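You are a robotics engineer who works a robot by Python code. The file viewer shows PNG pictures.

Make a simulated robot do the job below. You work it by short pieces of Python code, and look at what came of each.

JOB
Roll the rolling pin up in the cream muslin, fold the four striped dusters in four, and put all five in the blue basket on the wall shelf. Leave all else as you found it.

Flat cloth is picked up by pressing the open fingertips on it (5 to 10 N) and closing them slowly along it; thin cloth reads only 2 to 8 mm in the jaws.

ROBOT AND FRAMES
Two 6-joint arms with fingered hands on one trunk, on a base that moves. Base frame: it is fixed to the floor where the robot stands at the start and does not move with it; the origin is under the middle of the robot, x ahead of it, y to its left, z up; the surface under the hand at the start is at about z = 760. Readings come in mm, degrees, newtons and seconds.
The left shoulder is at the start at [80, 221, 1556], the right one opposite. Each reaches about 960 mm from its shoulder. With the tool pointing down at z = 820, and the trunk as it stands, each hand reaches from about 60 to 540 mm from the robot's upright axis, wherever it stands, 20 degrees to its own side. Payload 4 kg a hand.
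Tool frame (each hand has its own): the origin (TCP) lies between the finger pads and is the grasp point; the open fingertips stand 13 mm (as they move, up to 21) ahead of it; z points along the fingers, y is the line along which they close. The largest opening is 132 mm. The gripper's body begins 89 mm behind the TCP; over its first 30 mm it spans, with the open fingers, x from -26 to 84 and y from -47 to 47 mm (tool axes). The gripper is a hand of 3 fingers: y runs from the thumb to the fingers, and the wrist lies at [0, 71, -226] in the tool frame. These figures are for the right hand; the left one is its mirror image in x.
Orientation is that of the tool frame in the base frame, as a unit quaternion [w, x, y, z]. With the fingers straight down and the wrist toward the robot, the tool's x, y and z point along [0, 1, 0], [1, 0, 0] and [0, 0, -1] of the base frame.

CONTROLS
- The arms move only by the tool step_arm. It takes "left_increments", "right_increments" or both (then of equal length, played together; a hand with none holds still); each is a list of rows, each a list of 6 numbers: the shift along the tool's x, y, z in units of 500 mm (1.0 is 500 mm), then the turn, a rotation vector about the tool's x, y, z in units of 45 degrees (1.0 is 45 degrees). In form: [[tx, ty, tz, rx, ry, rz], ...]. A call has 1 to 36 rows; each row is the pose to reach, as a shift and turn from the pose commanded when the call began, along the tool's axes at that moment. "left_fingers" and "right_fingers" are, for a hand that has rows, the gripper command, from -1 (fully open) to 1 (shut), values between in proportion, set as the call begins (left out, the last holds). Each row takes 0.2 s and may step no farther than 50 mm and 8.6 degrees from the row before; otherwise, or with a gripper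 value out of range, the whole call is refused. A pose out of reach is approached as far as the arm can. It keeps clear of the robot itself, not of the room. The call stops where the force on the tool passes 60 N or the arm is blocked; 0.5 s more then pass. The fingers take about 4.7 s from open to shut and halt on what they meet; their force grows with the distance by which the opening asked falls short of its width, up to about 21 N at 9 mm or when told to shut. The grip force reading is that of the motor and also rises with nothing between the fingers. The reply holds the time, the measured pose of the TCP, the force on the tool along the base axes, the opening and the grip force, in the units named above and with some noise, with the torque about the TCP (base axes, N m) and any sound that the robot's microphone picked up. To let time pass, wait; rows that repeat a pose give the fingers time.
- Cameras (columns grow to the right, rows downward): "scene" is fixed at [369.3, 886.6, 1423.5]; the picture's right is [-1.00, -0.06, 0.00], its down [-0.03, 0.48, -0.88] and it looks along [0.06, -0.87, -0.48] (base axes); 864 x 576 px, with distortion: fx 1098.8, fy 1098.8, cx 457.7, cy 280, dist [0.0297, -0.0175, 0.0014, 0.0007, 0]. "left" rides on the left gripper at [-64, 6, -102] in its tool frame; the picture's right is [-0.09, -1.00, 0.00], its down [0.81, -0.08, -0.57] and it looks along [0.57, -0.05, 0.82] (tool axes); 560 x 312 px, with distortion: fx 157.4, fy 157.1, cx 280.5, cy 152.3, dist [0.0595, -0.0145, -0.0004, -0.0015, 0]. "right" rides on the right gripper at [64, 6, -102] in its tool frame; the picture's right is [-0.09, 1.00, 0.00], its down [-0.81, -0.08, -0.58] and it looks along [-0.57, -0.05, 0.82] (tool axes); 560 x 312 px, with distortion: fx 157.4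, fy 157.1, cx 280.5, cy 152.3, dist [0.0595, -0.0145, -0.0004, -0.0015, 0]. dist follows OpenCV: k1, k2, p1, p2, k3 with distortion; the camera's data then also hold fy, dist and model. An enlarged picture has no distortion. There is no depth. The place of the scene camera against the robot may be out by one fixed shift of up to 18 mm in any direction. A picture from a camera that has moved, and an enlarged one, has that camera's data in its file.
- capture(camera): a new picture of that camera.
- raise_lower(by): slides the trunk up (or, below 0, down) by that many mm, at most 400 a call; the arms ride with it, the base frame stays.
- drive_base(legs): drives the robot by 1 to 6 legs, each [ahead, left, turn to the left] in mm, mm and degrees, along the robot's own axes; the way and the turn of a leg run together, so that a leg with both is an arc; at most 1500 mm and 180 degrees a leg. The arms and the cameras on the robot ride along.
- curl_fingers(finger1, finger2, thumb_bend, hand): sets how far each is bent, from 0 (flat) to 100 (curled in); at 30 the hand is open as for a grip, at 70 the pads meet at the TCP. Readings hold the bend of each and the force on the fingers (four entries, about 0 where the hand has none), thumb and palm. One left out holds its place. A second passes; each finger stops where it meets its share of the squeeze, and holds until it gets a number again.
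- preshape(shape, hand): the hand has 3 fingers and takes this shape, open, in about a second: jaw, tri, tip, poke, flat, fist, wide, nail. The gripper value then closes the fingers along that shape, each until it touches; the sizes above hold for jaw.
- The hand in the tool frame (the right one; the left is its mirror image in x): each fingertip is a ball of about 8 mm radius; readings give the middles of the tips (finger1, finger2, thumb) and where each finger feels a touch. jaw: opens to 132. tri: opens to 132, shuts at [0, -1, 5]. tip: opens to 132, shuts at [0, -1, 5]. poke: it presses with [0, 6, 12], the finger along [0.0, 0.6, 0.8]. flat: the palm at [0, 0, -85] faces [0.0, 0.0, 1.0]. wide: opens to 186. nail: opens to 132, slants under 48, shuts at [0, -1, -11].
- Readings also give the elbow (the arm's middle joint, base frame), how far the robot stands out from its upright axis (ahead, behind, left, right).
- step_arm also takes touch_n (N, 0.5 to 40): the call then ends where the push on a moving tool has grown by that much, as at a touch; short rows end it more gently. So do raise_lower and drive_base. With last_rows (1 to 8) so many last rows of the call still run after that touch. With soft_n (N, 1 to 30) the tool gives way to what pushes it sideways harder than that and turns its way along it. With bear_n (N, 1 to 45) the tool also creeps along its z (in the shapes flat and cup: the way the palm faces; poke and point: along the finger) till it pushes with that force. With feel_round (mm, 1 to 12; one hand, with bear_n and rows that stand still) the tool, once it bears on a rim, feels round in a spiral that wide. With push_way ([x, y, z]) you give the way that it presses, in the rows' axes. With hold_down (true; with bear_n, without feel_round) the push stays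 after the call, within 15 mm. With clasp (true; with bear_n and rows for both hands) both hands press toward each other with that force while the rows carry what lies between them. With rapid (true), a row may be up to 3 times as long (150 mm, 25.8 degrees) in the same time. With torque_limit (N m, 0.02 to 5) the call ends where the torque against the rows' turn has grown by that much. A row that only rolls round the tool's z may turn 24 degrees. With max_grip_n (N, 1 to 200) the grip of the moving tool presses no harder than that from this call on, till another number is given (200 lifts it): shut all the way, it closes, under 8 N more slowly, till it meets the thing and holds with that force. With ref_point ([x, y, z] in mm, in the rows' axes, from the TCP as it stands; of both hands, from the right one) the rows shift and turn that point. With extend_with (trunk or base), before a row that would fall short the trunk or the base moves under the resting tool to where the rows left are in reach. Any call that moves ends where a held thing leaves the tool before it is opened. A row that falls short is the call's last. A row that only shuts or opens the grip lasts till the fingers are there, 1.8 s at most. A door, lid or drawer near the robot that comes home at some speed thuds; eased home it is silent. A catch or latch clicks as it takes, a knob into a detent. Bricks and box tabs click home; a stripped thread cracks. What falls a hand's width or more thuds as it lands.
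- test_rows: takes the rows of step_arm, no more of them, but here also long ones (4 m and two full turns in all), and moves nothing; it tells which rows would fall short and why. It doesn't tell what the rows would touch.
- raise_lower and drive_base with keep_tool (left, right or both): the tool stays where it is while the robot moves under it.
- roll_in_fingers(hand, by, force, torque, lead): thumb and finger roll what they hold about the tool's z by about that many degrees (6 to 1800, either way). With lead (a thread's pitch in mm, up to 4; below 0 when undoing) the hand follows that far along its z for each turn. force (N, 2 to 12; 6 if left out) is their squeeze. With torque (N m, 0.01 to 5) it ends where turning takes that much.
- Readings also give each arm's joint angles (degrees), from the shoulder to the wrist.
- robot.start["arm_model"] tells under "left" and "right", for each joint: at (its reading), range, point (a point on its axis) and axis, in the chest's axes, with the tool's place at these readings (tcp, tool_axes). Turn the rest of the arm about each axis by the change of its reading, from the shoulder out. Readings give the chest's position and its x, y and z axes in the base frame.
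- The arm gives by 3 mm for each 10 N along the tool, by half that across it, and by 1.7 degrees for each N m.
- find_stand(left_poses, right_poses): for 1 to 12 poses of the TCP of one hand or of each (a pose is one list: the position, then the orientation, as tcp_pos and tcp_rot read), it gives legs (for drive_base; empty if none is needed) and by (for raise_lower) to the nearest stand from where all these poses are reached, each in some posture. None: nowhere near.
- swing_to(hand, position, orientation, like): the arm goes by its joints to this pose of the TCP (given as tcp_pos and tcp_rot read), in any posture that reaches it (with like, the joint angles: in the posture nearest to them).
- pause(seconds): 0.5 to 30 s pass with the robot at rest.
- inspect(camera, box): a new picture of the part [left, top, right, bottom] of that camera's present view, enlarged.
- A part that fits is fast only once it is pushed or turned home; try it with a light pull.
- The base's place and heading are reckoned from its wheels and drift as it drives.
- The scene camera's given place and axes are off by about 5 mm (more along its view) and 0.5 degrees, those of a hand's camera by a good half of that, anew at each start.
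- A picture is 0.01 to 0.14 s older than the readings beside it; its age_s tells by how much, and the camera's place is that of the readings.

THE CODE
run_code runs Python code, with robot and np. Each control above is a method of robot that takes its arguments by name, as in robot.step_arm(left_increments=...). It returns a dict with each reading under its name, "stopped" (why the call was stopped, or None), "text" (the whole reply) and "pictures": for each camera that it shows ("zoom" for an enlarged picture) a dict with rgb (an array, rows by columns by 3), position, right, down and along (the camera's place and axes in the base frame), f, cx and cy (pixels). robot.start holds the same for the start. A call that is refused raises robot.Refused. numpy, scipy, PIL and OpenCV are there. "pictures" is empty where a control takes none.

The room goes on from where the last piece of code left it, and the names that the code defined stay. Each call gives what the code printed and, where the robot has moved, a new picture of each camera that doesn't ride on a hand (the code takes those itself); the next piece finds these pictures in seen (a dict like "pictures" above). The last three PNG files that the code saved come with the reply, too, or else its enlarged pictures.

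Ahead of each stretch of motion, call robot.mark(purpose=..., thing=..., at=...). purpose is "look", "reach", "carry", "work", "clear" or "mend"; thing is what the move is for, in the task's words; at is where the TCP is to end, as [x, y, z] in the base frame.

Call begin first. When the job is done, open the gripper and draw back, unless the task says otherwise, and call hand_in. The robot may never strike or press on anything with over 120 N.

Request:
begin()

```text
The code runs in /workdir/runs/start0.
time_s: 0.0
left_tcp_pos: [539.8, 172.8, 872.2]
left_tcp_rot: [-0.001, 0.707, 0.707, 0.0]
left_ft_force: [0.0, 0.0, 0.0]
left_moment: [0.0, 0.0, 0.0]
left_gripper_width: 131.8
left_finger_force: 0.0
left_shape: jaw
left_bend: [30.0, 30.0, 30.0]
left_finger forces: [0.0, 0.1, 0.1, 0.1, 0.1, 0.0]
left_fingertips: [[-12.1, 73.6, 5.1], [11.9, 74.1, 4.5], [0.4, -74.5, 4.0]]
left_joint angles: [-5.2, 29.9, 0.0, 40.6, 3.5, -110.2, 5.3]
left_elbow: [299.0, 201.0, 1250.0]
right_tcp_pos: [558.9, -262.7, 903.3]
right_tcp_rot: [0.0, 0.707, 0.707, 0.0]
right_ft_force: [0.0, 0.0, 0.0]
right_moment: [0.0, 0.0, 0.0]
right_gripper_width: 131.8
right_finger_force: 0.0
right_shape: jaw
right_bend: [30.0, 30.0, 30.0]
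right_finger forces: [0.0, 0.0, 0.0, 0.0, 0.0, 0.0]
right_fingertips: [[11.5, 73.8, 5.3], [-11.2, 74.1, 5.0], [-0.3, -74.5, 4.2]]
right_joint angles: [4.4, 31.2, 0.0, 44.1, -3.1, -115.0, -4.7]
right_elbow: [306.0, -238.0, 1255.0]
trunk travel left (down, up): [-808.0, 32.0]
robot x, y, heading: [-0.5, 0.4, 0.2]
stands out: [690.0, 290.0, 300.0, 300.0]
chest position: [5.0, -0.4, 1555.8]
chest axes: [[1.0, 0.0, -0.0032], [0.0, 1.0, 0.0002], [0.0032, -0.0002, 1.0]]
at 0 s; pictures: scene
```

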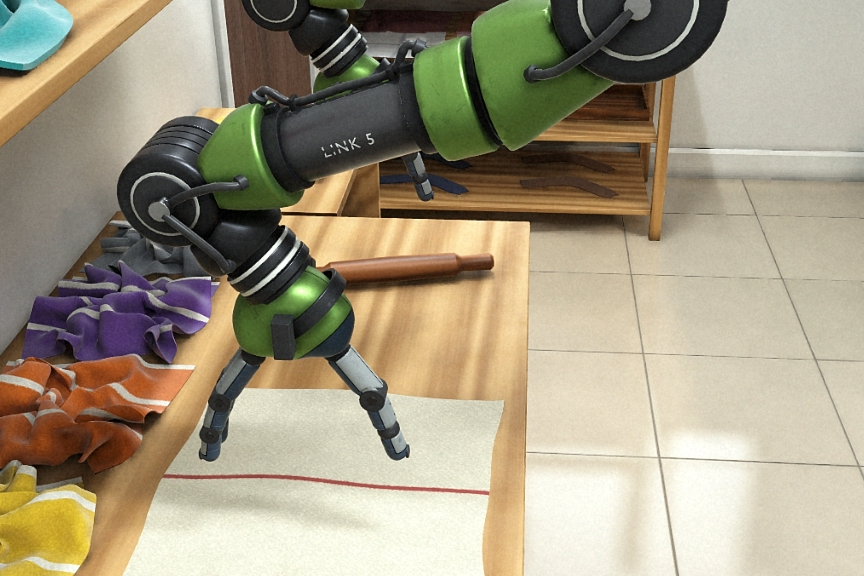

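```python
from PIL import Image
import json
print(robot.start.keys())
print(robot.start['arm_model'])
L=robot.capture(camera='left'); R=robot.capture(camera='right')
print(L.keys())
for n,r in (('left',L),('right',R)):
    p=r['pictures'][n]
    print({k:v for k,v in p.items() if k!='rgb'})
    Image.fromarray(p['rgb']).resize((1400,780),Image.LANCZOS).save(n+'.png')
print({k:v for k,v in robot.start['pictures']['scene'].items() if k!='rgb'})
```

```text
dict_keys(['stopped', 'text', 'time_s', 'left_tcp_pos', 'left_tcp_rot', 'left_ft_force', 'left_moment', 'left_gripper_width', 'left_finger_force', 'left_shape', 'left_bend', 'left_finger forces', 'left_fingertips', 'left_joint angles', 'left_elbow', 'right_tcp_pos', 'right_tcp_rot', 'right_ft_force', 'right_moment', 'right_gripper_width', 'right_finger_force', 'right_shape', 'right_bend', 'right_finger forces', 'right_fingertips', 'right_joint angles', 'right_elbow', 'trunk travel left (down, up)', 'robot x, y, heading', 'stands out', 'chest position', 'chest axes', 'pictures', 'arm_model'])
{'left': {'at': [-5.2, 29.88, 0.0, 40.59, 3.53, -110.21, 5.26], 'range': [[-107.0, 107.0], [-66.0, 124.0], [0.0, 0.0], [2.0, 147.0], [-164.0, 164.0], [-115.0, 115.0], [-172.0, 172.0]], 'point': [[74.7, 221.2, 103.9], [75.0, 221.2, 0.3], [131.2, 216.1, -97.0], [294.8, 201.2, -305.2], [385.2, 193.0, -377.2], [603.7, 173.1, -454.3], [559.0, 173.1, -508.1]], 'axis': [[-0.0032, 0.0002, 1.0], [-0.0907, -0.9959, 0.0], [0.0, 0.0, 0.0], [-0.0907, -0.9959, 0.0], [-0.9397, 0.0855, 0.3312], [-0.0702, -0.9958, 0.058], [0.6388, -0.0002, 0.7694]], 'slides': [False, False, False, False, False, False, False], 'tcp': [534.2, 173.2, -680.2], 'tool_axes': [[-0.0003, 1.0, 0.0005], [1.0, 0.0003, 0.0052], [0.0052, 0.0005, -1.0]]}, 'right': {'at': [4.36, 31.18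, 0.0, 44.09, -3.11, -115.0, -4.67], 'range': [[-107.0, 107.0], [-66.0, 124.0], [0.0, 0.0], [2.0, 147.0], [-164.0, 164.0], [-115.0, 115.0], [-172.0, 172.0]], 'point': [[74.7, -220.4, 104.0], [75.0, -220.5, 0.4], [133.4, -224.9, -95.6], [301.9, -237.7, -300.0], [398.0, -245.1, -364.3], [622.5, -262.2, -422.7], [577.8, -262.2, -476.6]], 'axis': [[0.0032, -0.0002, -1.0], [-0.076, -0.9971, 0.0], [0.0, 0.0, 0.0], [-0.076, -0.9971, 0.0], [0.9651, -0.0735, -0.2513], [-0.0623, -0.9967, 0.0524], [-0.6384, -0.0006, -0.7697]], 'slides': [False, False, False, False, False, False, False], 'tcp': [553.1, -262.3, -648.7], 'tool_axes': [[-0.0004, 1.0, -0.0005], [1.0, 0.0004, 0.0057], [0.0057, -0.0005, -1.0]]}}
dict_keys(['stopped', 'text', 'taken', 'pictures'])
{'position': array([546.1, 108.9, 973. ]), 'right': array([-0.9959, -0.0913,  0.0016]), 'down': array([-0.0738,  0.814 ,  0.5761]), 'along': array([-0.0539,  0.5737, -0.8173]), 'f': 157.4, 'cx': 280.5, 'cy': 152.3, 'fy': 157.1, 'dist': array([ 0.0595, -0.0145, -0.0004, -0.0015,  0.    ]), 'model': 'radial', 'age_s': 0.042}
{'position': array([ 564.1, -198.3, 1006.1]), 'right': array([ 0.9955, -0.0939, -0.0014]), 'down': array([-0.076 , -0.8145,  0.5752]), 'along': array([-0.0551, -0.5725, -0.818 ]), 'f': 157.4, 'cx': 280.5, 'cy': 152.3, 'fy': 157.1, 'dist': array([ 0.0595, -0.0145, -0.0004, -0.0015,  0.    ]), 'model': 'radial', 'age_s': 0.03}
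{'position': array([ 369.3,  886.6, 1423.5]), 'right': array([-0.998 , -0.0635,  0.    ]), 'down': array([-0.0306,  0.4813, -0.876 ]), 'along': array([ 0.0556, -0.8742, -0.4823]), 'f': 1098.8, 'cx': 457.7, 'cy': 280.0, 'fy': 1098.8, 'dist': array([ 0.0297, -0.0175,  0.0014,  0.0007,  0.    ]), 'model': 'radial', 'age_s': 0.083}
at 0 s; pictures: left.png, right.png
```

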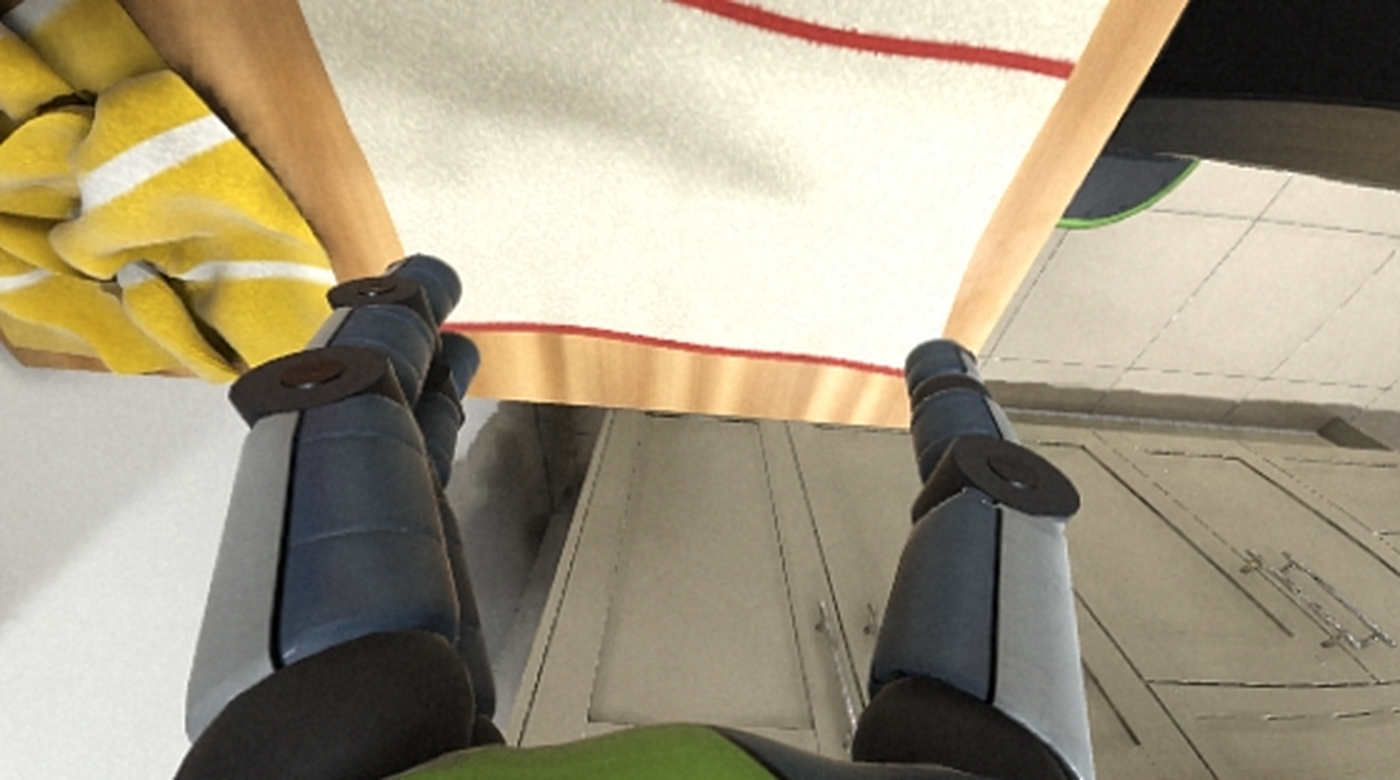

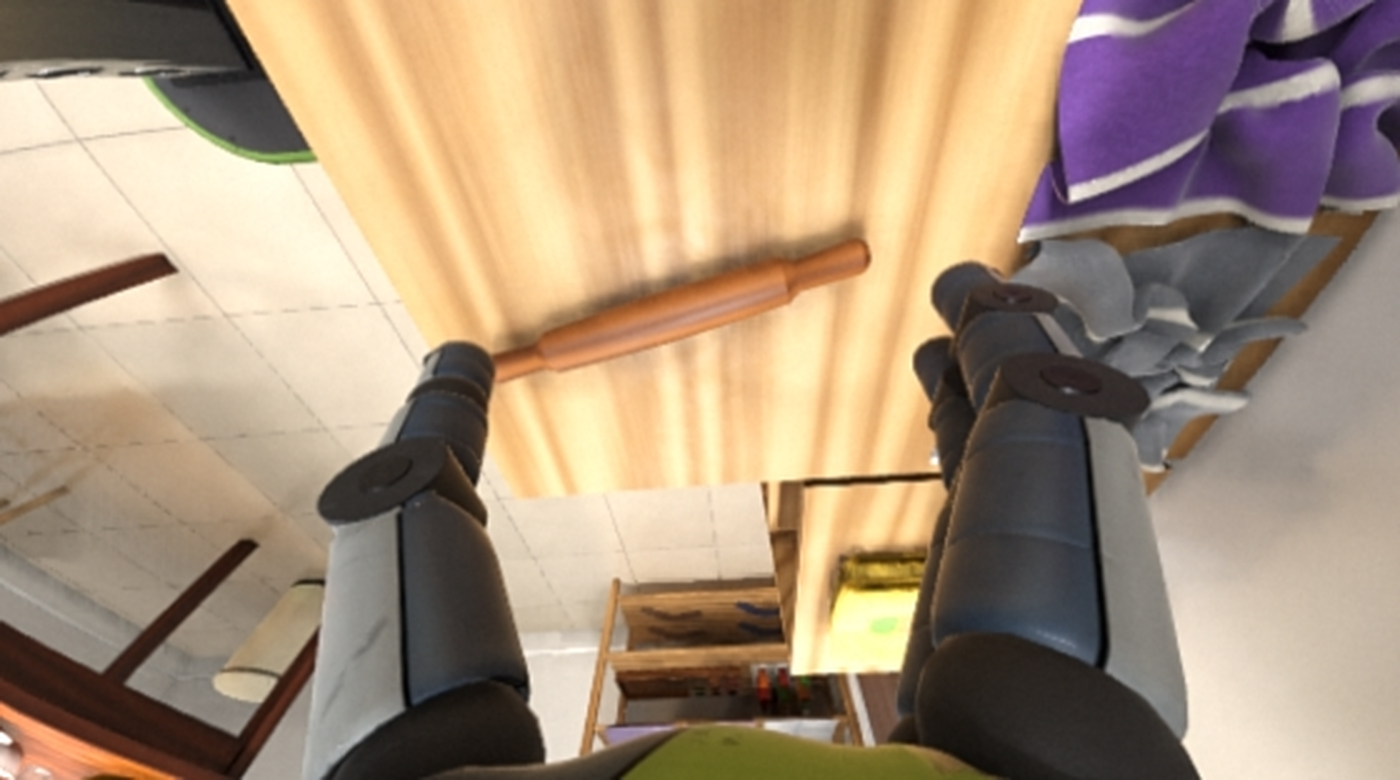

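```python
import cv2, time
from scipy.spatial.transform import Rotation as Rot
def cam_dirs(p):
    return np.array([p['right'],p['down'],p['along']],float)
def proj(p,P):
    P=np.atleast_2d(np.array(P,float)); C=(P-p['position'])@cam_dirs(p).T
    z=np.where(C[:,2]>1e-6,C[:,2],np.nan)
    x=C[:,0]/z; y=C[:,1]/z
    d=p.get('dist',None)
    if d is not None and len(d):
        r2=x*x+y*y; k=1+d[0]*r2+d[1]*r2*r2+d[4]*r2**3
        xd=x*k+2*d[2]*x*y+d[3]*(r2+2*x*x); yd=y*k+d[2]*(r2+2*y*y)+2*d[3]*x*y
        bad=r2>4.6
        xd=np.where(bad,np.nan,xd)
    else: xd,yd=x,y
    return np.stack([p['f']*xd+p['cx'],p.get('fy',p['f'])*yd+p['cy']],1)
def ray(p,u,v):
    xd=(u-p['cx'])/p['f']; yd=(v-p['cy'])/p.get('fy',p['f']); x,y=xd,yd
    d=p.get('dist',None)
    if d is not None and len(d):
        for i in range(40):
            r2=x*x+y*y; k=1+d[0]*r2+d[1]*r2*r2+d[4]*r2**3
            x=(xd-2*d[2]*x*y-d[3]*(r2+2*x*x))/k; y=(yd-d[2]*(r2+2*y*y)-2*d[3]*x*y)/k
    w=np.array([x,y,1.])@cam_dirs(p); return w/np.linalg.norm(w)
def hit(p,u,v,z=760):
    w=ray(p,u,v); o=np.array(p['position'],float); return o+w*(z-o[2])/w[2]
def tri(obs):
    A=np.zeros((3,3));b=np.zeros(3)
    for p,u,v in obs:
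        w=ray(p,u,v);M=np.eye(3)-np.outer(w,w);A+=M;b+=M@np.array(p['position'],float)
    X=np.linalg.solve(A,b)
    return X,[float(np.linalg.norm(np.cross(X-p['position'],ray(p,u,v)))) for p,u,v in obs]
def topdown(p,z=760,xr=(250,1000),yr=(-750,650),s=1.0,name=None,grid=50):
    # image up = +x, image left = +y
    xs=np.arange(xr[1],xr[0],-1/s); ys=np.arange(yr[1],yr[0],-1/s)
    X,Y=np.meshgrid(xs,ys,indexing='ij')
    uv=proj(p,np.stack([X.ravel(),Y.ravel(),np.full(X.size,z)],1))
    uv=np.nan_to_num(uv,nan=-10).astype(np.float32)
    im=cv2.remap(np.ascontiguousarray(p['rgb']),uv[:,0].reshape(X.shape),uv[:,1].reshape(X.shape),cv2.INTER_CUBIC)
    if grid:
        ov=im.copy()
        for x in range(int(np.ceil(xr[0]/grid)*grid),xr[1]+1,grid):
            r=int(round((xr[1]-x)*s)); cv2.line(ov,(0,r),(im.shape[1],r),(0,90,255),1)
        for y in range(int(np.ceil(yr[0]/grid)*grid),yr[1]+1,grid):
            c=int(round((yr[1]-y)*s)); cv2.line(ov,(c,0),(c,im.shape[0]),(0,90,255),1)
        im=cv2.addWeighted(im,0.7,ov,0.3,0)
        for x in range(int(np.ceil(xr[0]/grid)*grid),xr[1]+1,grid):
            r=int(round((xr[1]-x)*s)); cv2.putText(im,str(x),(2,r-2),0,0.4,(255,0,0),1)
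        for y in range(int(np.ceil(yr[0]/grid)*grid),yr[1]+1,grid):
            c=int(round((yr[1]-y)*s)); cv2.putText(im,str(y),(c-14,im.shape[0]-4),0,0.4,(255,0,0),1)
    if name: Image.fromarray(im).save(name)
    return im
S0=robot.start['pictures']['scene']; L0=L['pictures']['left']; R0=R['pictures']['right']
topdown(S0,name='a.png');topdown(L0,name='b.png');topdown(R0,name='c.png')
```

```text
at 0 s; pictures: a.png, b.png, c.png
```

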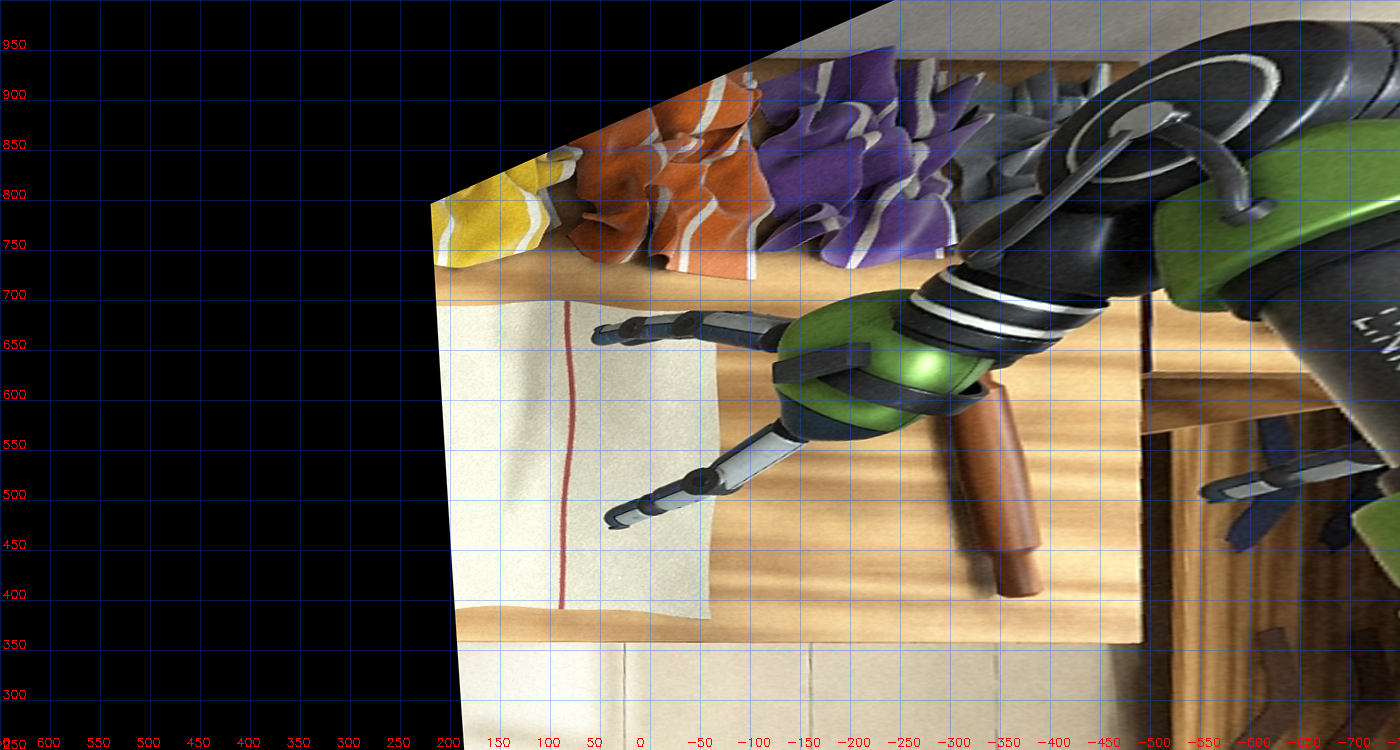

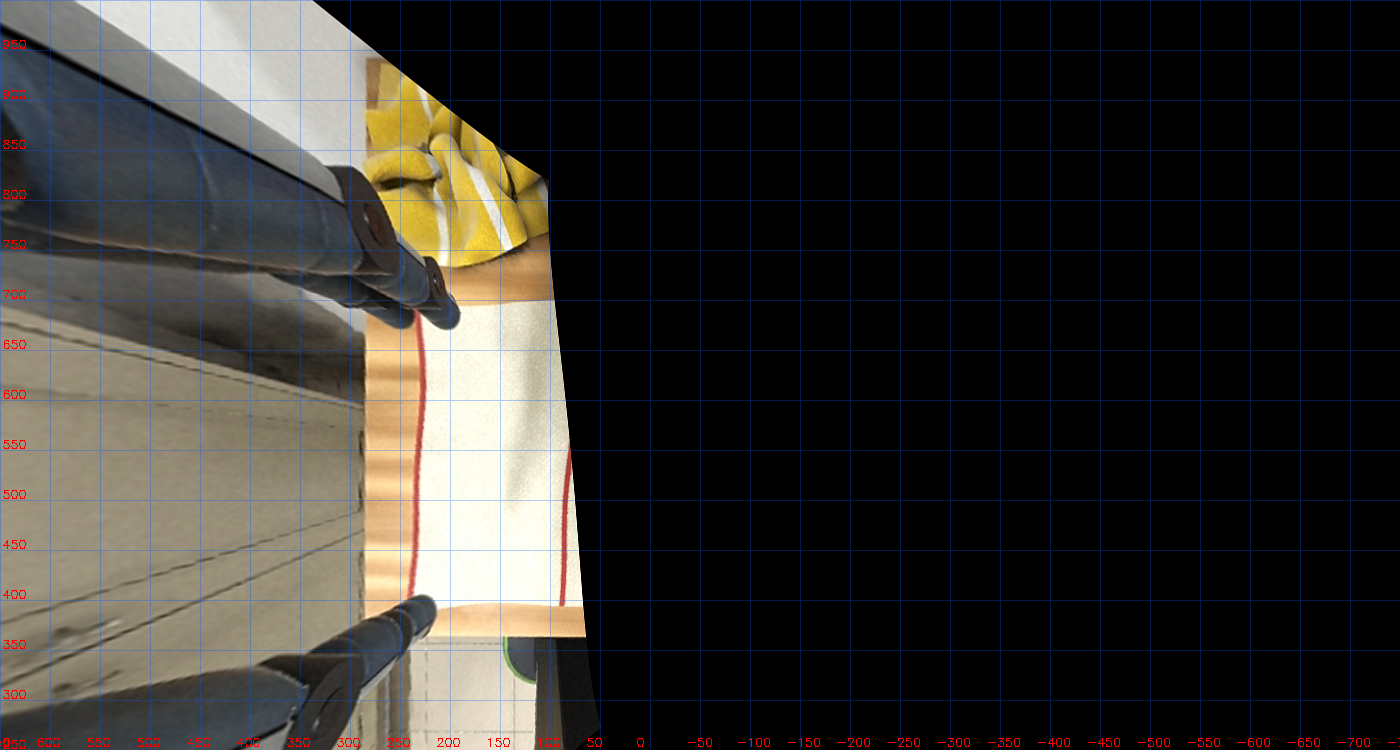

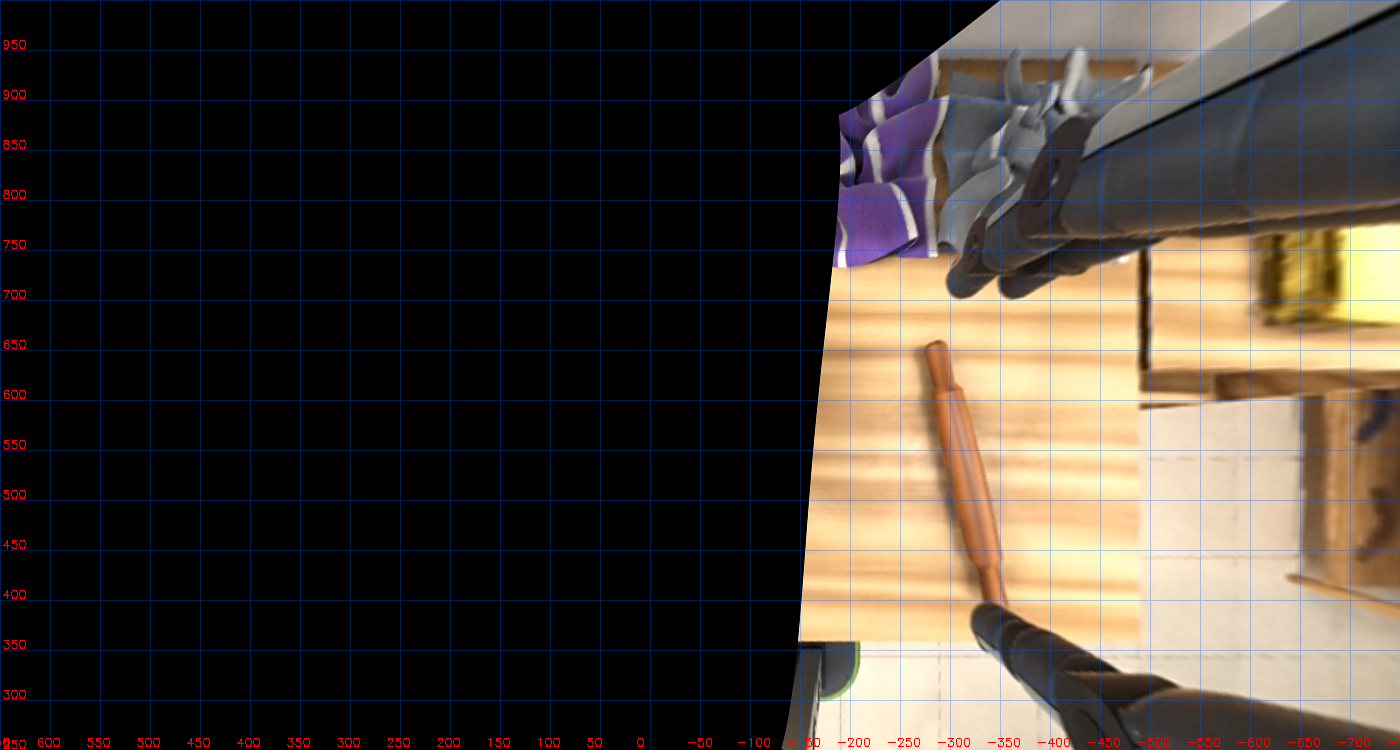

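```python
z=robot.inspect(camera='scene',box=[0,0,288,192]); Image.fromarray(z['pictures']['zoom']['rgb']).save('a.png')
print({k:v for k,v in z['pictures']['zoom'].items() if k!='rgb'}, z['pictures']['zoom']['rgb'].shape)
z=robot.inspect(camera='scene',box=[0,200,300,400]); Image.fromarray(z['pictures']['zoom']['rgb']).save('b.png')
z=robot.inspect(camera='scene',box=[0,340,354,576]); Image.fromarray(z['pictures']['zoom']['rgb']).save('c.png')
```

```text
{'position': array([ 369.3,  886.6, 1423.5]), 'right': array([-0.998 , -0.0635,  0.    ]), 'down': array([-0.0306,  0.4813, -0.876 ]), 'along': array([ 0.0556, -0.8742, -0.4823]), 'f': 3299.8, 'cx': 1371.3, 'cy': 840.0, 'age_s': 0.083} (576, 864, 3)
at 0 s; pictures: a.png, b.png, c.png
```

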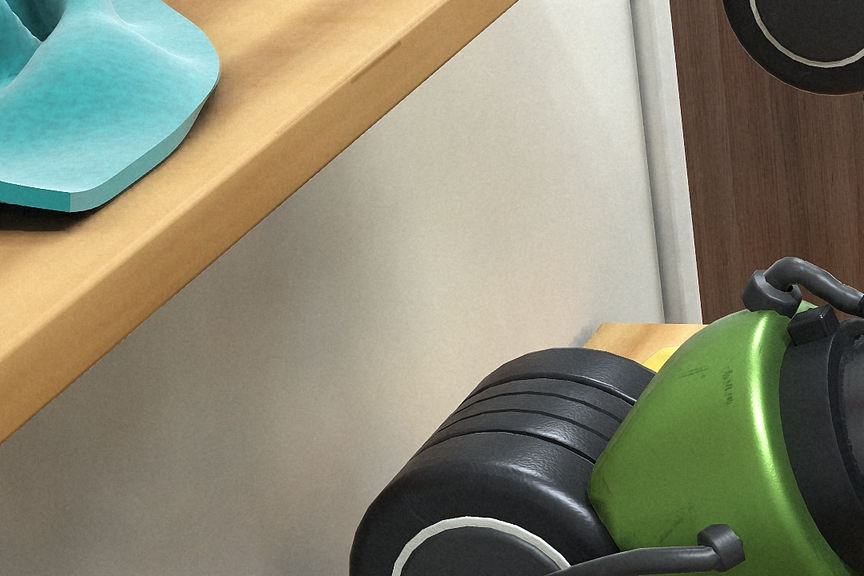

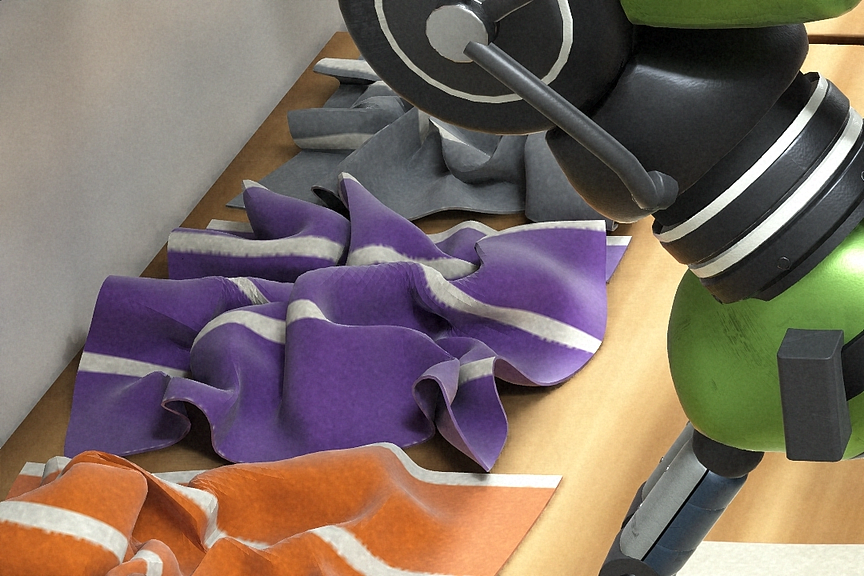

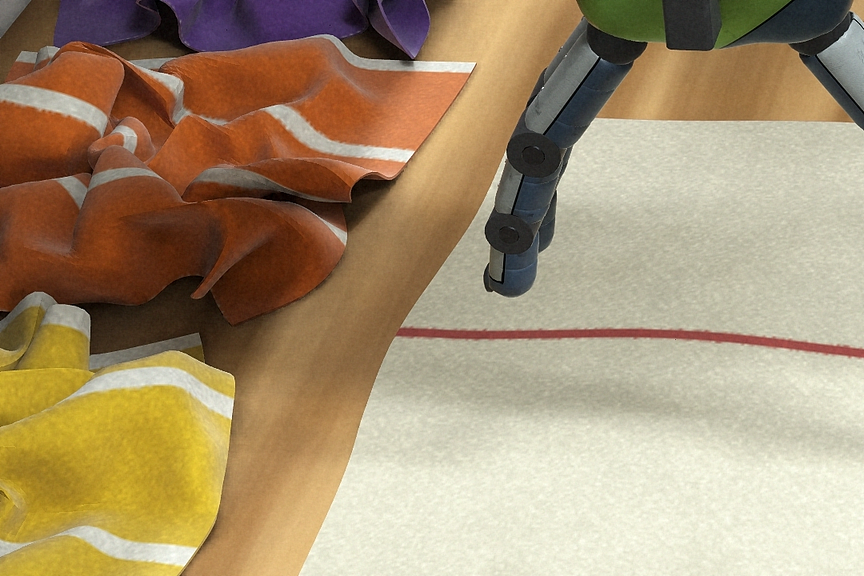

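```python
for nm,pts in (('low',[(0,147.7),(173,0)]),('top',[(0,120),(146,0)])):
    for u,v in pts:
        w=ray(S0,u,v)
        print(nm,[np.round(S0['position']+w*(x-S0['position'][0])/w[0]) for x in (660,700,740,780)])
# pin
for p,pts in ((R0,[(868/2.5,254/2.5),(790/2.5,280/2.5),(542/2.5,355/2.5),(786/2.5,259/2.5),(793/2.5,301/2.5)]),(S0,[(494,262),(460,263),(400,256),(400,281)])):
    print([np.round(hit(p,u,v,776),1) for u,v in pts])
AM=robot.start['arm_model']
def fk(hand,q,chest=None,all=False):
    m=AM[hand]; T=np.eye(4); pts=[]
    for i in range(7):
        a=np.array(m['axis'][i]); p=np.array(m['point'][i])
        pts.append(T[:3,:3]@p+T[:3,3])
        if np.linalg.norm(a)<0.5: continue
        Rm=Rot.from_rotvec(a/np.linalg.norm(a)*np.radians(q[i]-m['at'][i])).as_matrix()
        Ti=np.eye(4);Ti[:3,:3]=Rm;Ti[:3,3]=p-Rm@p; T=T@Ti
    c=np.array([5,-0.4,1555.8]) if chest is None else np.array(chest)
    Cx=np.array(robot.start['chest axes']).T
    P=Cx@(T[:3,:3]@np.array(m['tcp'])+T[:3,3])+c
    Rt=Cx@T[:3,:3]@np.array(m['tool_axes']).T
    if all: return P,Rt,[Cx@p+c for p in pts]
    return P,Rt
for h in ('left','right'):
    print(fk(h,robot.start[h+'_joint angles'],all=True))
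print(robot.test_rows(left_increments=[[0,0,-0.1,0,0,0]])['text'])
```

```text
low [array([ 660.,  331., 1192.]), array([ 700.,  254., 1160.]), array([ 740.,  177., 1128.]), array([ 780.,  101., 1096.])]
low [array([ 660.,    0., 1189.]), array([ 700., -122., 1157.]), array([ 740., -244., 1124.]), array([ 780., -366., 1092.])]
top [array([ 660.,  324., 1206.]), array([ 700.,  247., 1176.]), array([ 740.,  169., 1146.]), array([ 780.,   92., 1116.])]
top [array([ 660.,   64., 1205.]), array([ 700.,  -49., 1175.]), array([ 740., -163., 1145.]), array([ 780., -276., 1115.])]
[array([ 652.6, -279.3,  776. ]), array([ 608.8, -290.3,  776. ]), array([ 443.3, -328.1,  776. ]), array([ 606. , -277.4,  776. ]), array([ 611.2, -304.1,  776. ])]
[array([ 401.3, -336.8,  776. ]), array([ 443.9, -331.4,  776. ]), array([ 521.2, -345.6,  776. ]), array([ 514. , -280.1,  776. ])]
(array([537.37503265, 173.0917237 , 874.11236623]), array([[-6.70380655e-04,  1.00001471e+00,  2.73997507e-03],
       [ 9.99998718e-01,  6.68014368e-04,  1.58014017e-03],
       [ 1.57985749e-03,  2.74088428e-03, -1.00001378e+00]]), [array([  80.03248,  220.77922, 1659.5052 ]), array([  80.00096,  220.79994, 1555.90424]), array([ 135.92348375,  215.71631589, 1458.4429752 ]), array([ 298.9297933 ,  200.8513538 , 1249.77359852]), array([ 389.13707676,  192.66232619, 1177.53009526]), array([ 607.43089812,  172.77410832, 1099.84166682]), array([ 562.59846017,  172.81543175, 1046.1515279 ])])
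(array([ 556.28505098, -262.83596375,  905.48741426]), array([[-6.11292417e-05,  1.00001684e+00,  3.03485227e-03],
       [ 1.00000021e+00,  5.71390332e-05,  1.62844580e-04],
       [ 1.64939944e-04,  3.03506164e-03, -1.00001689e+00]]), [array([  80.0328 , -220.8208 , 1659.51688]), array([  80.00122466, -220.90005798, 1555.9159    ]), array([ 138.12442563, -225.32398711, 1459.74848164]), array([ 306.03271463, -238.20576533, 1254.86549244]), array([ 401.95549066, -245.66244136, 1190.30686015]), array([ 626.28745986, -262.90973279, 1131.30283821]), array([ 581.44376646, -262.85874699, 1077.52188535])])
left hand would fall short: row 1 (row 1: joint 5 at its end (1 is at the shoulder); short by 29.0 mm and 0.0 degrees; no clear posture reaches the last pose from here; it does with the base 450.0 mm ahead and 0.0 to the left; it does with the tool turned by [0.0, -15.0, 0.0] degrees about the base axes; with extend_with the robot looks for a place from which the rows are in reach)
left fingertips at the last pose, as now bent (base frame): [[612.0, 161.0, 918.0], [612.0, 185.0, 918.0], [463.0, 173.0, 919.0]]
at 0 s; pictures: scene
```

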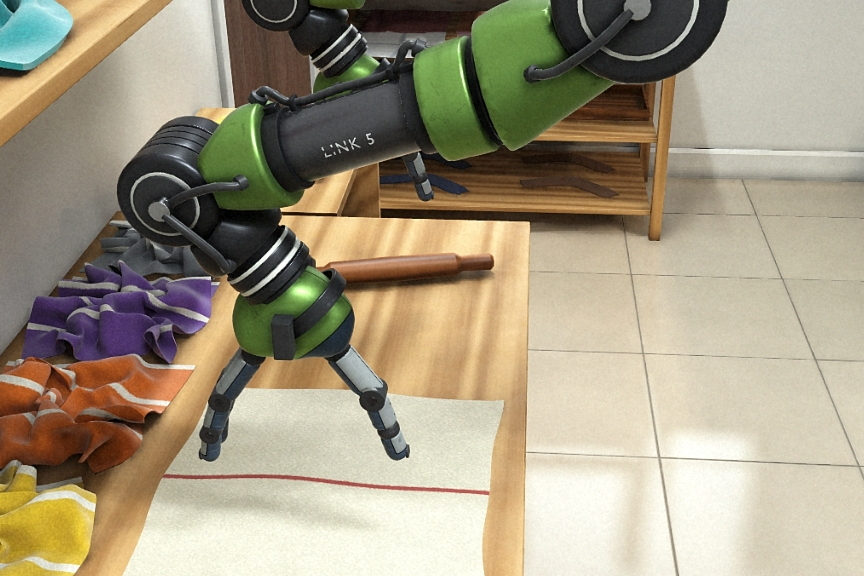

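```python
from scipy.optimize import least_squares
J=[0,1,3,4,5,6]
R0m=np.array([[0,1,0],[1,0,0],[0,0,-1]],float)  # columns tool x,y,z
def ori(pitch=0,yaw=0,roll=0,spin=0):
    # spin about own z first (as base-z turn), pitch>0: fingers point forward; roll>0: fingers point to the left; then yaw about base z
    return (Rot.from_euler('z',yaw,degrees=True)*Rot.from_euler('x',roll,degrees=True)*Rot.from_euler('y',-pitch,degrees=True)*Rot.from_euler('z',spin,degrees=True)).as_matrix()@R0m
def q2m(q): return Rot.from_quat([q[1],q[2],q[3],q[0]]).as_matrix()
def m2q(M):
    q=Rot.from_matrix(M).as_quat(); return [float(q[3]),float(q[0]),float(q[1]),float(q[2])]
AX={h:np.array([np.array(a)/max(np.linalg.norm(a),1e-9) for a in AM[h]['axis']]) for h in AM}
PT={h:np.array(AM[h]['point']) for h in AM}
def rod(a,t):
    K=np.array([[0,-a[2],a[1]],[a[2],0,-a[0]],[-a[1],a[0],0]]); return np.eye(3)+np.sin(t)*K+(1-np.cos(t))*K@K
CH={'p':np.array([5,-0.4,1555.8]),'R':np.array(robot.start['chest axes']).T}
def fkj(h,q,ch=None):
    ch=ch or CH
    Rm=ch['R'].copy(); t=np.array(ch['p'],float).copy(); P=[];A=[]
    for i in range(7):
        P.append(Rm@PT[h][i]+t);A.append(Rm@AX[h][i])
        if i==2: continue
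        Ri=rod(AX[h][i],np.radians(q[i]-AM[h]['at'][i])); t=t+Rm@(PT[h][i]-Ri@PT[h][i]); Rm=Rm@Ri
    return Rm@np.array(AM[h]['tcp'])+t, Rm@np.array(AM[h]['tool_axes']).T, np.array(P), np.array(A)
RNG=np.array(AM['left']['range'])
def ik(h,P,Rm,q0=None,ch=None,it=60):
    q=np.array(AM[h]['at'] if q0 is None else q0,float)
    for k in range(it):
        p,r,Ps,As=fkj(h,q,ch)
        e=np.r_[np.array(P)-p,200*Rot.from_matrix(Rm@r.T).as_rotvec()]
        if np.linalg.norm(e)<0.1: break
        Jm=np.array([np.r_[np.cross(As[i],p-Ps[i]),200*As[i]] for i in J]).T
        dq=np.degrees(Jm.T@np.linalg.solve(Jm@Jm.T+25*np.eye(6),e))
        dq*=min(1,15/np.abs(dq).max()); q[J]+=dq
    marg=min(min(q[i]-RNG[i,0],RNG[i,1]-q[i]) for i in J)
    return q,float(np.linalg.norm(e)),float(marg)
for dz in (0,-100,-200):
  ch={'p':CH['p']+[0,0,dz],'R':CH['R']}
  print('trunk',dz)
  for pitch in (0,15,30,45,60):
    s=''
    for x in (380,450,550,650,750,850):
        q,e,m=ik('right',[x,-150,765],ori(pitch),ch=ch); s+=f' x{x}:{"--" if e>1 else int(m):>4}'
    print(pitch,s)
```

```text
trunk 0
0  x380:  15 x450:  15 x550:  -- x650:  -- x750:  -- x850:  --
15  x380:  25 x450:  27 x550:  -- x650:  -- x750:  -- x850:  --
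30  x380:  41 x450:  41 x550:  35 x650:  -- x750:  -- x850:  --
45  x380:  49 x450:  59 x550:  45 x650:  -- x750:  -- x850:  --
60  x380:  47 x450:  56 x550:  41 x650:  -- x750:  -- x850:  --
trunk -100
0  x380:  -5 x450:  -2 x550:  12 x650:  -- x750:  -- x850:  --
15  x380:   7 x450:   7 x550:  13 x650:  -- x750:  -- x850:  --
30  x380:  24 x450:  22 x550:  24 x650:  34 x750:  -- x850:  --
45  x380:  41 x450:  41 x550:  41 x650:  46 x750:  -- x850:  --
60  x380:  37 x450:  46 x550:  60 x650:  56 x750:  -- x850:  --
trunk -200
0  x380: -22 x450: -20 x550: -12 x650:  -- x750:  -- x850:  --
15  x380:  -9 x450:  -9 x550:  -5 x650:   5 x750:  -- x850:  --
30  x380:   7 x450:   6 x550:   7 x650:  13 x750:  18 x850:  --
45  x380:  28 x450:  25 x550:  24 x650:  27 x750:  37 x850:  --
60  x380:  31 x450:  36 x550:  44 x650:  46 x750:  53 x850:  --
at 0 s; pictures: none, as the robot has not moved
```

```python
def ikbest(h,P,Rm,ch=None,seeds=None):
    best=None
    sg=1 if h=='right' else -1
    for s in seeds or [(0,-80,0),(0,-40,170),(0,-40,-170),(60,-80,60),(-60,-80,-60),(60,-80,-60),(-60,-80,60),(0,40,0),(90,60,0),(-90,60,0)]:
        q0=[0,30,0,50,s[0],s[1],s[2]]
        q,e,m=ik(h,P,Rm,q0,ch)
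        q=(q+180)%360-180; m=min(min(q[i]-RNG[i,0],RNG[i,1]-q[i]) for i in J)
        if e<1 and (best is None or m>best[2]): best=(q,e,m)
    return best
for dz in (0,-120,-240):
  ch={'p':CH['p']+[0,0,dz],'R':CH['R']}
  print('trunk',dz)
  for spin in (0,45,90,135,180,-135,-90,-45):
    s=''
    for x in (400,500,600,700,780):
        b=ikbest('right',[x,-150,765],ori(0,spin),ch=ch)
        s+=f' | x{x}:'+('--'.ljust(21) if b is None else f'{int(b[2]):>3} {str(np.round(b[0][4:]).astype(int)):17}')
    print(f'{spin:5}',s)
```

```text
trunk 0
    0  | x400: 16 [  7 -98   9]     | x500:--                    | x600:--                    | x700:--                    | x780:--                   
   45  | x400: 18 [-17 -96 -23]     | x500:--                    | x600:--                    | x700:--                    | x780:--                   
   90  | x400: 32 [-36 -83 -55]     | x500: 20 [-40 -70 -50]     | x600:--                    | x700:--                    | x780:--                   
  135  | x400: 58 [-46 -57 -87]     | x500: 45 [-48 -50 -88]     | x600:--                    | x700:--                    | x780:--                   
  180  | x400: 25 [ -24  -26 -146]  | x500: 18 [ -19  -23 -154]  | x600:--                    | x700:--                    | x780:--                   
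 -135  | x400: 57 [ 42 -39 111]     | x500: 50 [ 44 -38 108]     | x600:--                    | x700:--                    | x780:--                   
  -90  | x400: 45 [ 43 -70  72]     | x500: 34 [ 45 -65  67]     | x600:--                    | x700:--                    | x780:--                   
  -45  | x400: 24 [ 29 -90  41]     | x500:--                    | x600:--                    | x700:--                    | x780:--                   
trunk -120
    0  | x400: -8 [   8 -123   12]  | x500: -2 [   6 -118    9]  | x600:--                    | x700:--                    | x780:--                   
   45  | x400: -4 [ -20 -120  -31]  | x500:  1 [ -21 -113  -33]  | x600:--                    | x700:--                    | x780:--                   
   90  | x400: 14 [ -37 -101  -68]  | x500: 19 [-38 -96 -71]     | x600: 29 [-38 -85 -67]     | x700:--                    | x780:--                   
  135  | x400: 42 [ -39  -72 -103]  | x500: 46 [ -38  -69 -108]  | x600: 52 [ -39  -62 -107]  | x700:--                    | x780:--                   
  180  | x400: 14 [ -14  -46 -158]  | x500:  8 [ -10  -46 -164]  | x600:  5 [  -9  -42 -167]  | x700:  6 [ -10  -28 -166]  | x780:--                   
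 -135  | x400: 43 [ 30 -55 128]     | x500: 44 [ 31 -57 127]     | x600: 48 [ 33 -53 124]     | x700:--                    | x780:--                   
  -90  | x400: 29 [ 40 -86  87]     | x500: 30 [ 40 -85  86]     | x600: 36 [ 41 -78  80]     | x700:--                    | x780:--                   
  -45  | x400:  4 [  31 -111   53]  | x500:  7 [  30 -107   50]  | x600:--                    | x700:--                    | x780:--                   
trunk -240
    0  | x400:-28 [  11 -143   17]  | x500:-23 [   8 -139   12]  | x600:-13 [   6 -128    9]  | x700:--                    | x780:--                   
   45  | x400:-23 [ -26 -138  -41]  | x500:-17 [ -27 -133  -43]  | x600: -8 [ -25 -123  -41]  | x700:--                    | x780:--                   
   90  | x400: -1 [ -41 -117  -81]  | x500:  3 [ -41 -112  -84]  | x600: 10 [ -40 -104  -82]  | x700: 25 [-39 -88 -72]     | x780:--                   
  135  | x400: 26 [ -37  -88 -115]  | x500: 30 [ -35  -85 -120]  | x600: 35 [ -34  -79 -120]  | x700: 45 [ -35  -70 -117]  | x780:--                   
  180  | x400:  9 [ -11  -65 -163]  | x500:  4 [  -8  -66 -168]  | x600:  1 [  -6  -63 -170]  | x700:  1 [  -6  -55 -171]  | x780:  2 [  -7  -39 -170] 
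 -135  | x400: 26 [ 26 -73 139]     | x500: 33 [ 26 -74 138]     | x600: 36 [ 27 -72 136]     | x700: 41 [ 29 -64 131]     | x780:--                   
  -90  | x400: 13 [  41 -101  100]  | x500: 14 [  41 -100   99]  | x600: 19 [ 40 -96  95]     | x700: 30 [ 40 -85  86]     | x780:--                   
  -45  | x400:-12 [  37 -128   65]  | x500:-10 [  35 -125   62]  | x600: -2 [  32 -118   56]  | x700:--                    | x780:--
at 0 s; pictures: none, as the robot has not moved
```

```python
print('chair feet',hit(R0,168/2.5,265/2.5,0),hit(R0,248/2.5,545/2.5,0),'bin',hit(R0,310/2.5,585/2.5,0),'rack',hit(R0,617/2.5,580/2.5,0))
print('cabinet foot',hit(L0,1000/2.5,385/2.5,0),hit(L0,1350/2.5,420/2.5,0))
z=robot.inspect(camera='scene',box=[170,290,440,470]); Image.fromarray(z['pictures']['zoom']['rgb']).save('a.png')
z=robot.inspect(camera='scene',box=[310,200,520,340]); Image.fromarray(z['pictures']['zoom']['rgb']).save('b.png'); Zp=z['pictures']['zoom']
def chk(h,P,Rm,base=(0,0),dz=0):
    ch={'p':np.array([5+base[0],-0.4+base[1],1555.8+dz]),'R':CH['R']}
    b=ikbest(h,P,Rm,ch=ch)
    return '--' if b is None else f'{int(b[2])} {np.round(b[0][J]).astype(int)}'
for dz in (-50,-100,-150,-200):
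    print('dz',dz)
    print(' grasp',chk('right',[527,-309,778],ori(12,-77),(0,0),dz))
    for base in ((0,0),(50,85),(50,130)):
        print('  base',base,'place',chk('right',[590,85,780],ori(12,0),base,dz),'| flap',chk('right',[680,-30,775],ori(0,-150),base,dz),'| roll',chk('right',[670,0,810],ori(70,0,0,-60),base,dz),chk('right',[380,0,840],ori(70,0,0,-60),base,dz))
```

```text
chair feet [-777.50358764 -433.28749729    0.        ] [-1433.44021717 -1554.10106974     0.        ] bin [-1389.07365907 -1876.26728373     0.        ] rack [   -9.16965905 -2017.6164152      0.        ]
cabinet foot [-4.05847632e+02  7.27395596e+02 -1.13686838e-13] [-1532.34943296   760.23787064     0.        ]
dz -50
 grasp 30 [ 14  18  52  25 -85  58]
  base (0, 0) place -- | flap -- | roll 10 [-22  30  12 -55  20 122] 43 [-58 -21  83 121  15 -33]
  base (50, 85) place -- | flap 33 [ -8  28  35  30 -28 136] | roll 48 [-12   7  50  78 -25 -15] 32 [-56 -33  90  97  11  -9]
  base (50, 130) place 25 [-20  31  32   9 -90  18] | flap 35 [ -3  26  38  34 -31 129] | roll 50 [ -5   5  52  76 -31 -17] 29 [-31 -37  91  99 -10 -25]
dz -100
 grasp 20 [ 14  15  66  25 -94  62]
  base (0, 0) place -- | flap -- | roll 48 [-22  14  50  58 -20  12] 41 [-58 -25  95 -39 -20 127]
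  base (50, 85) place 14 [ -25   28   46   11 -100   24] | flap 25 [ -8  21  55  22 -40 146] | roll 65 [-12   1  67  58 -29   8] 28 [-56 -38 101 127  14 -40]
  base (50, 130) place 11 [ -20   24   53   10 -103   20] | flap 32 [ -3  20  56  26 -43 139] | roll 65 [ -5   0  69  60 -35   2] 24 [-31 -42 102  60 -11  14]
dz -150
 grasp 12 [  14   13   77   25 -102   66]
  base (0, 0) place -- | flap 13 [-16  33  45  14 -39 158] | roll 63 [-22  10  66  39 -27  33] 38 [-58 -27 106 -29 -27 116]
  base (50, 85) place 4 [ -25   25   60   12 -111   26] | flap 21 [ -8  19  67  18 -50 151] | roll 63 [-12  -2  80  46 -35  22] 24 [-56 -42 112 -37 -19 123]
  base (50, 130) place 1 [ -20   22   65   10 -113   22] | flap 27 [ -3  18  69  22 -52 145] | roll 62 [ -5  -4  81  50 -41  14] 20 [-31 -46 113  39 -15  36]
dz -200
 grasp 5 [  14   13   86   27 -110   70]
  base (0, 0) place 9 [ -30   43   39   14 -105   31] | flap 10 [-16  30  58  12 -49 162] | roll 69 [-22   7  78  30 -35  43] 31 [-58 -29 116 -23 -34 109]
  base (50, 85) place -4 [ -25   24   70   13 -119   28] | flap 17 [ -8  18  77  16 -58 154] | roll 56 [-12  -4  91  38 -42  31] 21 [-56 -44 122 -28 -25 113]
  base (50, 130) place -6 [ -20   21   75   11 -122   24] | flap 23 [ -3  17  78  20 -60 148] | roll 55 [ -5  -5  92  44 -46  23] 16 [-31 -49 123  28 -21  47]
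at 0 s; pictures: a.png, b.png
```

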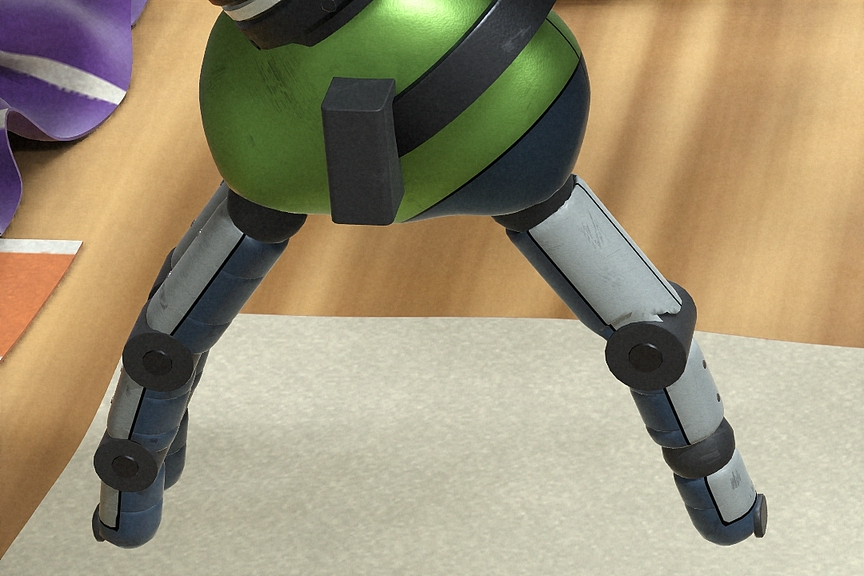

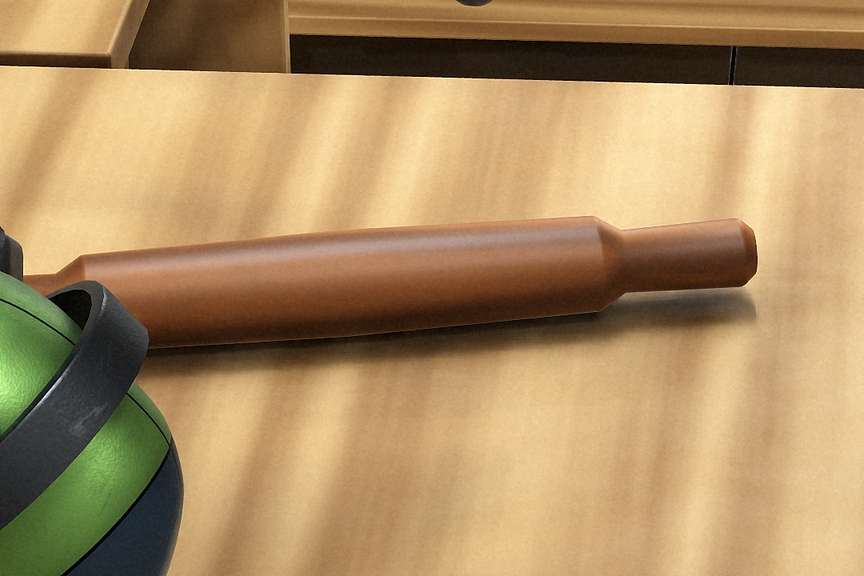

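```python
from scipy.interpolate import PchipInterpolator
from scipy.spatial.transform import Slerp
ST=dict(robot.start)
def upd(r):
    for k,v in r.items():
        if k not in('pictures',): ST[k]=v
    if 'chest position' in r: CH['p']=np.array(r['chest position']);CH['R']=np.array(r['chest axes']).T
    return r
def pose(h): return np.array(ST[h+'_tcp_pos'],float), q2m(ST[h+'_tcp_rot'])
def gv(w): return float(np.clip(1-2*w/132.,-1,1))
def show(r=None,hs=('left','right')):
    r=r or ST
    print('t',r.get('time_s'),'stopped:',r.get('stopped'),'| base',ST['robot x, y, heading'],'chest',ST['chest position'])
    for h in hs:
        print(' ',h,ST[h+'_tcp_pos'],'F',ST[h+'_ft_force'],'w',ST[h+'_gripper_width'],'gf',ST[h+'_finger_force'],'ff',ST[h+'_finger forces'],'q',np.round(ST[h+'_joint angles']).astype(int)[J])
    for k in r:
        if 'sound' in k or 'heard' in k: print(k,r[k])
def make_path(wps,v=40,w=7.5,ease=True,n=None,start=None):
    # wps: {hand:[(P,R or None),...]} equal counts
    full={}
    for h,l in wps.items():
        P,Rm=pose(h) if start is None else start[h]; f=[(P,Rm)]
        for p,r in l: f.append((f[-1][0] if p is None else np.array(p,float), f[-1][1] if r is None else r))
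        full[h]=f
    K=len(next(iter(full.values())))
    vs=np.broadcast_to(v,(K-1,))
    dur=[max(max(np.linalg.norm(f[i+1][0]-f[i][0])/vs[i],np.degrees(Rot.from_matrix(f[i+1][1]@f[i][1].T).magnitude())/w) for f in full.values())+1e-3 for i in range(K-1)]
    T=np.r_[0,np.cumsum(dur)]
    N=n or int(np.ceil(T[-1]))+(2 if ease else 0)
    while True:
        wt=np.ones(N)
        if ease and N>=4: wt[0]=wt[-1]=0.35; wt[1]=wt[-2]=0.7
        ts=np.minimum(np.cumsum(wt)/wt.sum()*T[-1],T[-1]); out={}; ok=True
        for h,f in full.items():
            Ps=PchipInterpolator(T,np.array([a for a,b in f]))(ts); Rs=Slerp(T,Rot.from_matrix([b for a,b in f]))(ts).as_matrix()
            out[h]=list(zip(Ps,Rs)); pv=f[0]
            for c in out[h]:
                if np.linalg.norm(c[0]-pv[0])>49 or np.degrees(Rot.from_matrix(c[1]@pv[1].T).magnitude())>8.4: ok=False
                pv=c
        if ok: return out
        N+=1
def to_rows(h,path,st=None):
    P,Rm=st or pose(h)
    return [[float(x) for x in np.r_[Rm.T@(p-P)/500,np.degrees(Rot.from_matrix(Rm.T@r).as_rotvec())/45]] for p,r in path]
def ikpath(path,verbose=True,ch=None,q0=None):
    res={}
    for h,l in path.items():
        q=np.array(ST[h+'_joint angles'] if q0 is None else q0[h],float); ms=[];es=[];W=[];dq=0
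        for p,r in l:
            qn,e,m=ik(h,p,r,q,ch); dq=max(dq,np.abs(qn-q).max()); q=qn; ms.append(m);es.append(e);W.append(fkj(h,q,ch)[2][5])
        W=np.array(W); res[h]=q
        if verbose: print(h,'rows',len(l),'min margin',round(min(ms)),'at',int(np.argmin(ms)),'max err',round(max(es),1),'max dq',round(dq),'q_end',np.round(q[J]).astype(int),'wrist end',np.round(W[-1]),'wrist xmax',np.round(W[W[:,0].argmax()]))
    return res
def test(path):
    ikpath(path)
    print(robot.test_rows(**{h+'_increments':to_rows(h,l[:36]) for h,l in path.items()})['text'])
def run(path,lf=None,rf=None,quiet=False,**kw):
    N=len(next(iter(path.values()))); r=None
    for a in range(0,N,36):
        args={h+'_increments':to_rows(h,l[a:a+36]) for h,l in path.items()}
        if a==0:
            if lf is not None: args['left_fingers']=gv(lf)
            if rf is not None: args['right_fingers']=gv(rf)
        r=upd(robot.step_arm(**args,**kw))
        if r['stopped']: break
    if not quiet: show(r,tuple(path.keys()))
    return r
def cap(c):
    return robot.capture(camera=c)['pictures'][c]
def big(p,name,s=2.5):
    im=Image.fromarray(p['rgb']); im.resize((int(im.width*s),int(im.height*s)),Image.LANCZOS).save(name)
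def zoom(c,box,name=None):
    p=robot.inspect(camera=c,box=[int(b) for b in box])['pictures']['zoom']
    if name: Image.fromarray(p['rgb']).save(name)
    return p
PINC=np.array([526,-309.2,776.5]); Rg=ori(12,12.9-90)
pre=PINC-Rg[:,2]*(10+60)
p1=make_path({'right':[(pre+[0,0,100],Rg)],'left':[([570,200,990],ori(10,0,0,140))]})
test(p1)
```

```text
right rows 21 min margin -2 at 6 max err 0.1 max dq 4 q_end [  12   12   82   26 -105   69] wrist end [ 528. -317. 1180.] wrist xmax [ 628. -264. 1130.]
left rows 21 min margin 4 at 3 max err 0.0 max dq 8 q_end [  4   3  97  31 -62 129] wrist end [ 478.  245. 1203.] wrist xmax [ 611.  177. 1100.]
right hand would fall short: row 3, 4, 5, 6, 7, 8, 9, 10, 11, 12 (row 3: joint 5 at its end (1 is at the shoulder); short by 4.0 mm and 4.0 degrees; another posture of the arm reaches the last pose; with extend_with the robot looks for a place from which the rows are in reach)
left fingertips at the last pose, as now bent (base frame): [[521.0, 257.0, 978.0], [506.0, 239.0, 975.0], [626.0, 152.0, 997.0]]
right fingertips at the last pose, as now bent (base frame): [[549.0, -364.0, 957.0], [526.0, -369.0, 957.0], [505.0, -224.0, 927.0]]
at 0 s; pictures: scene
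```

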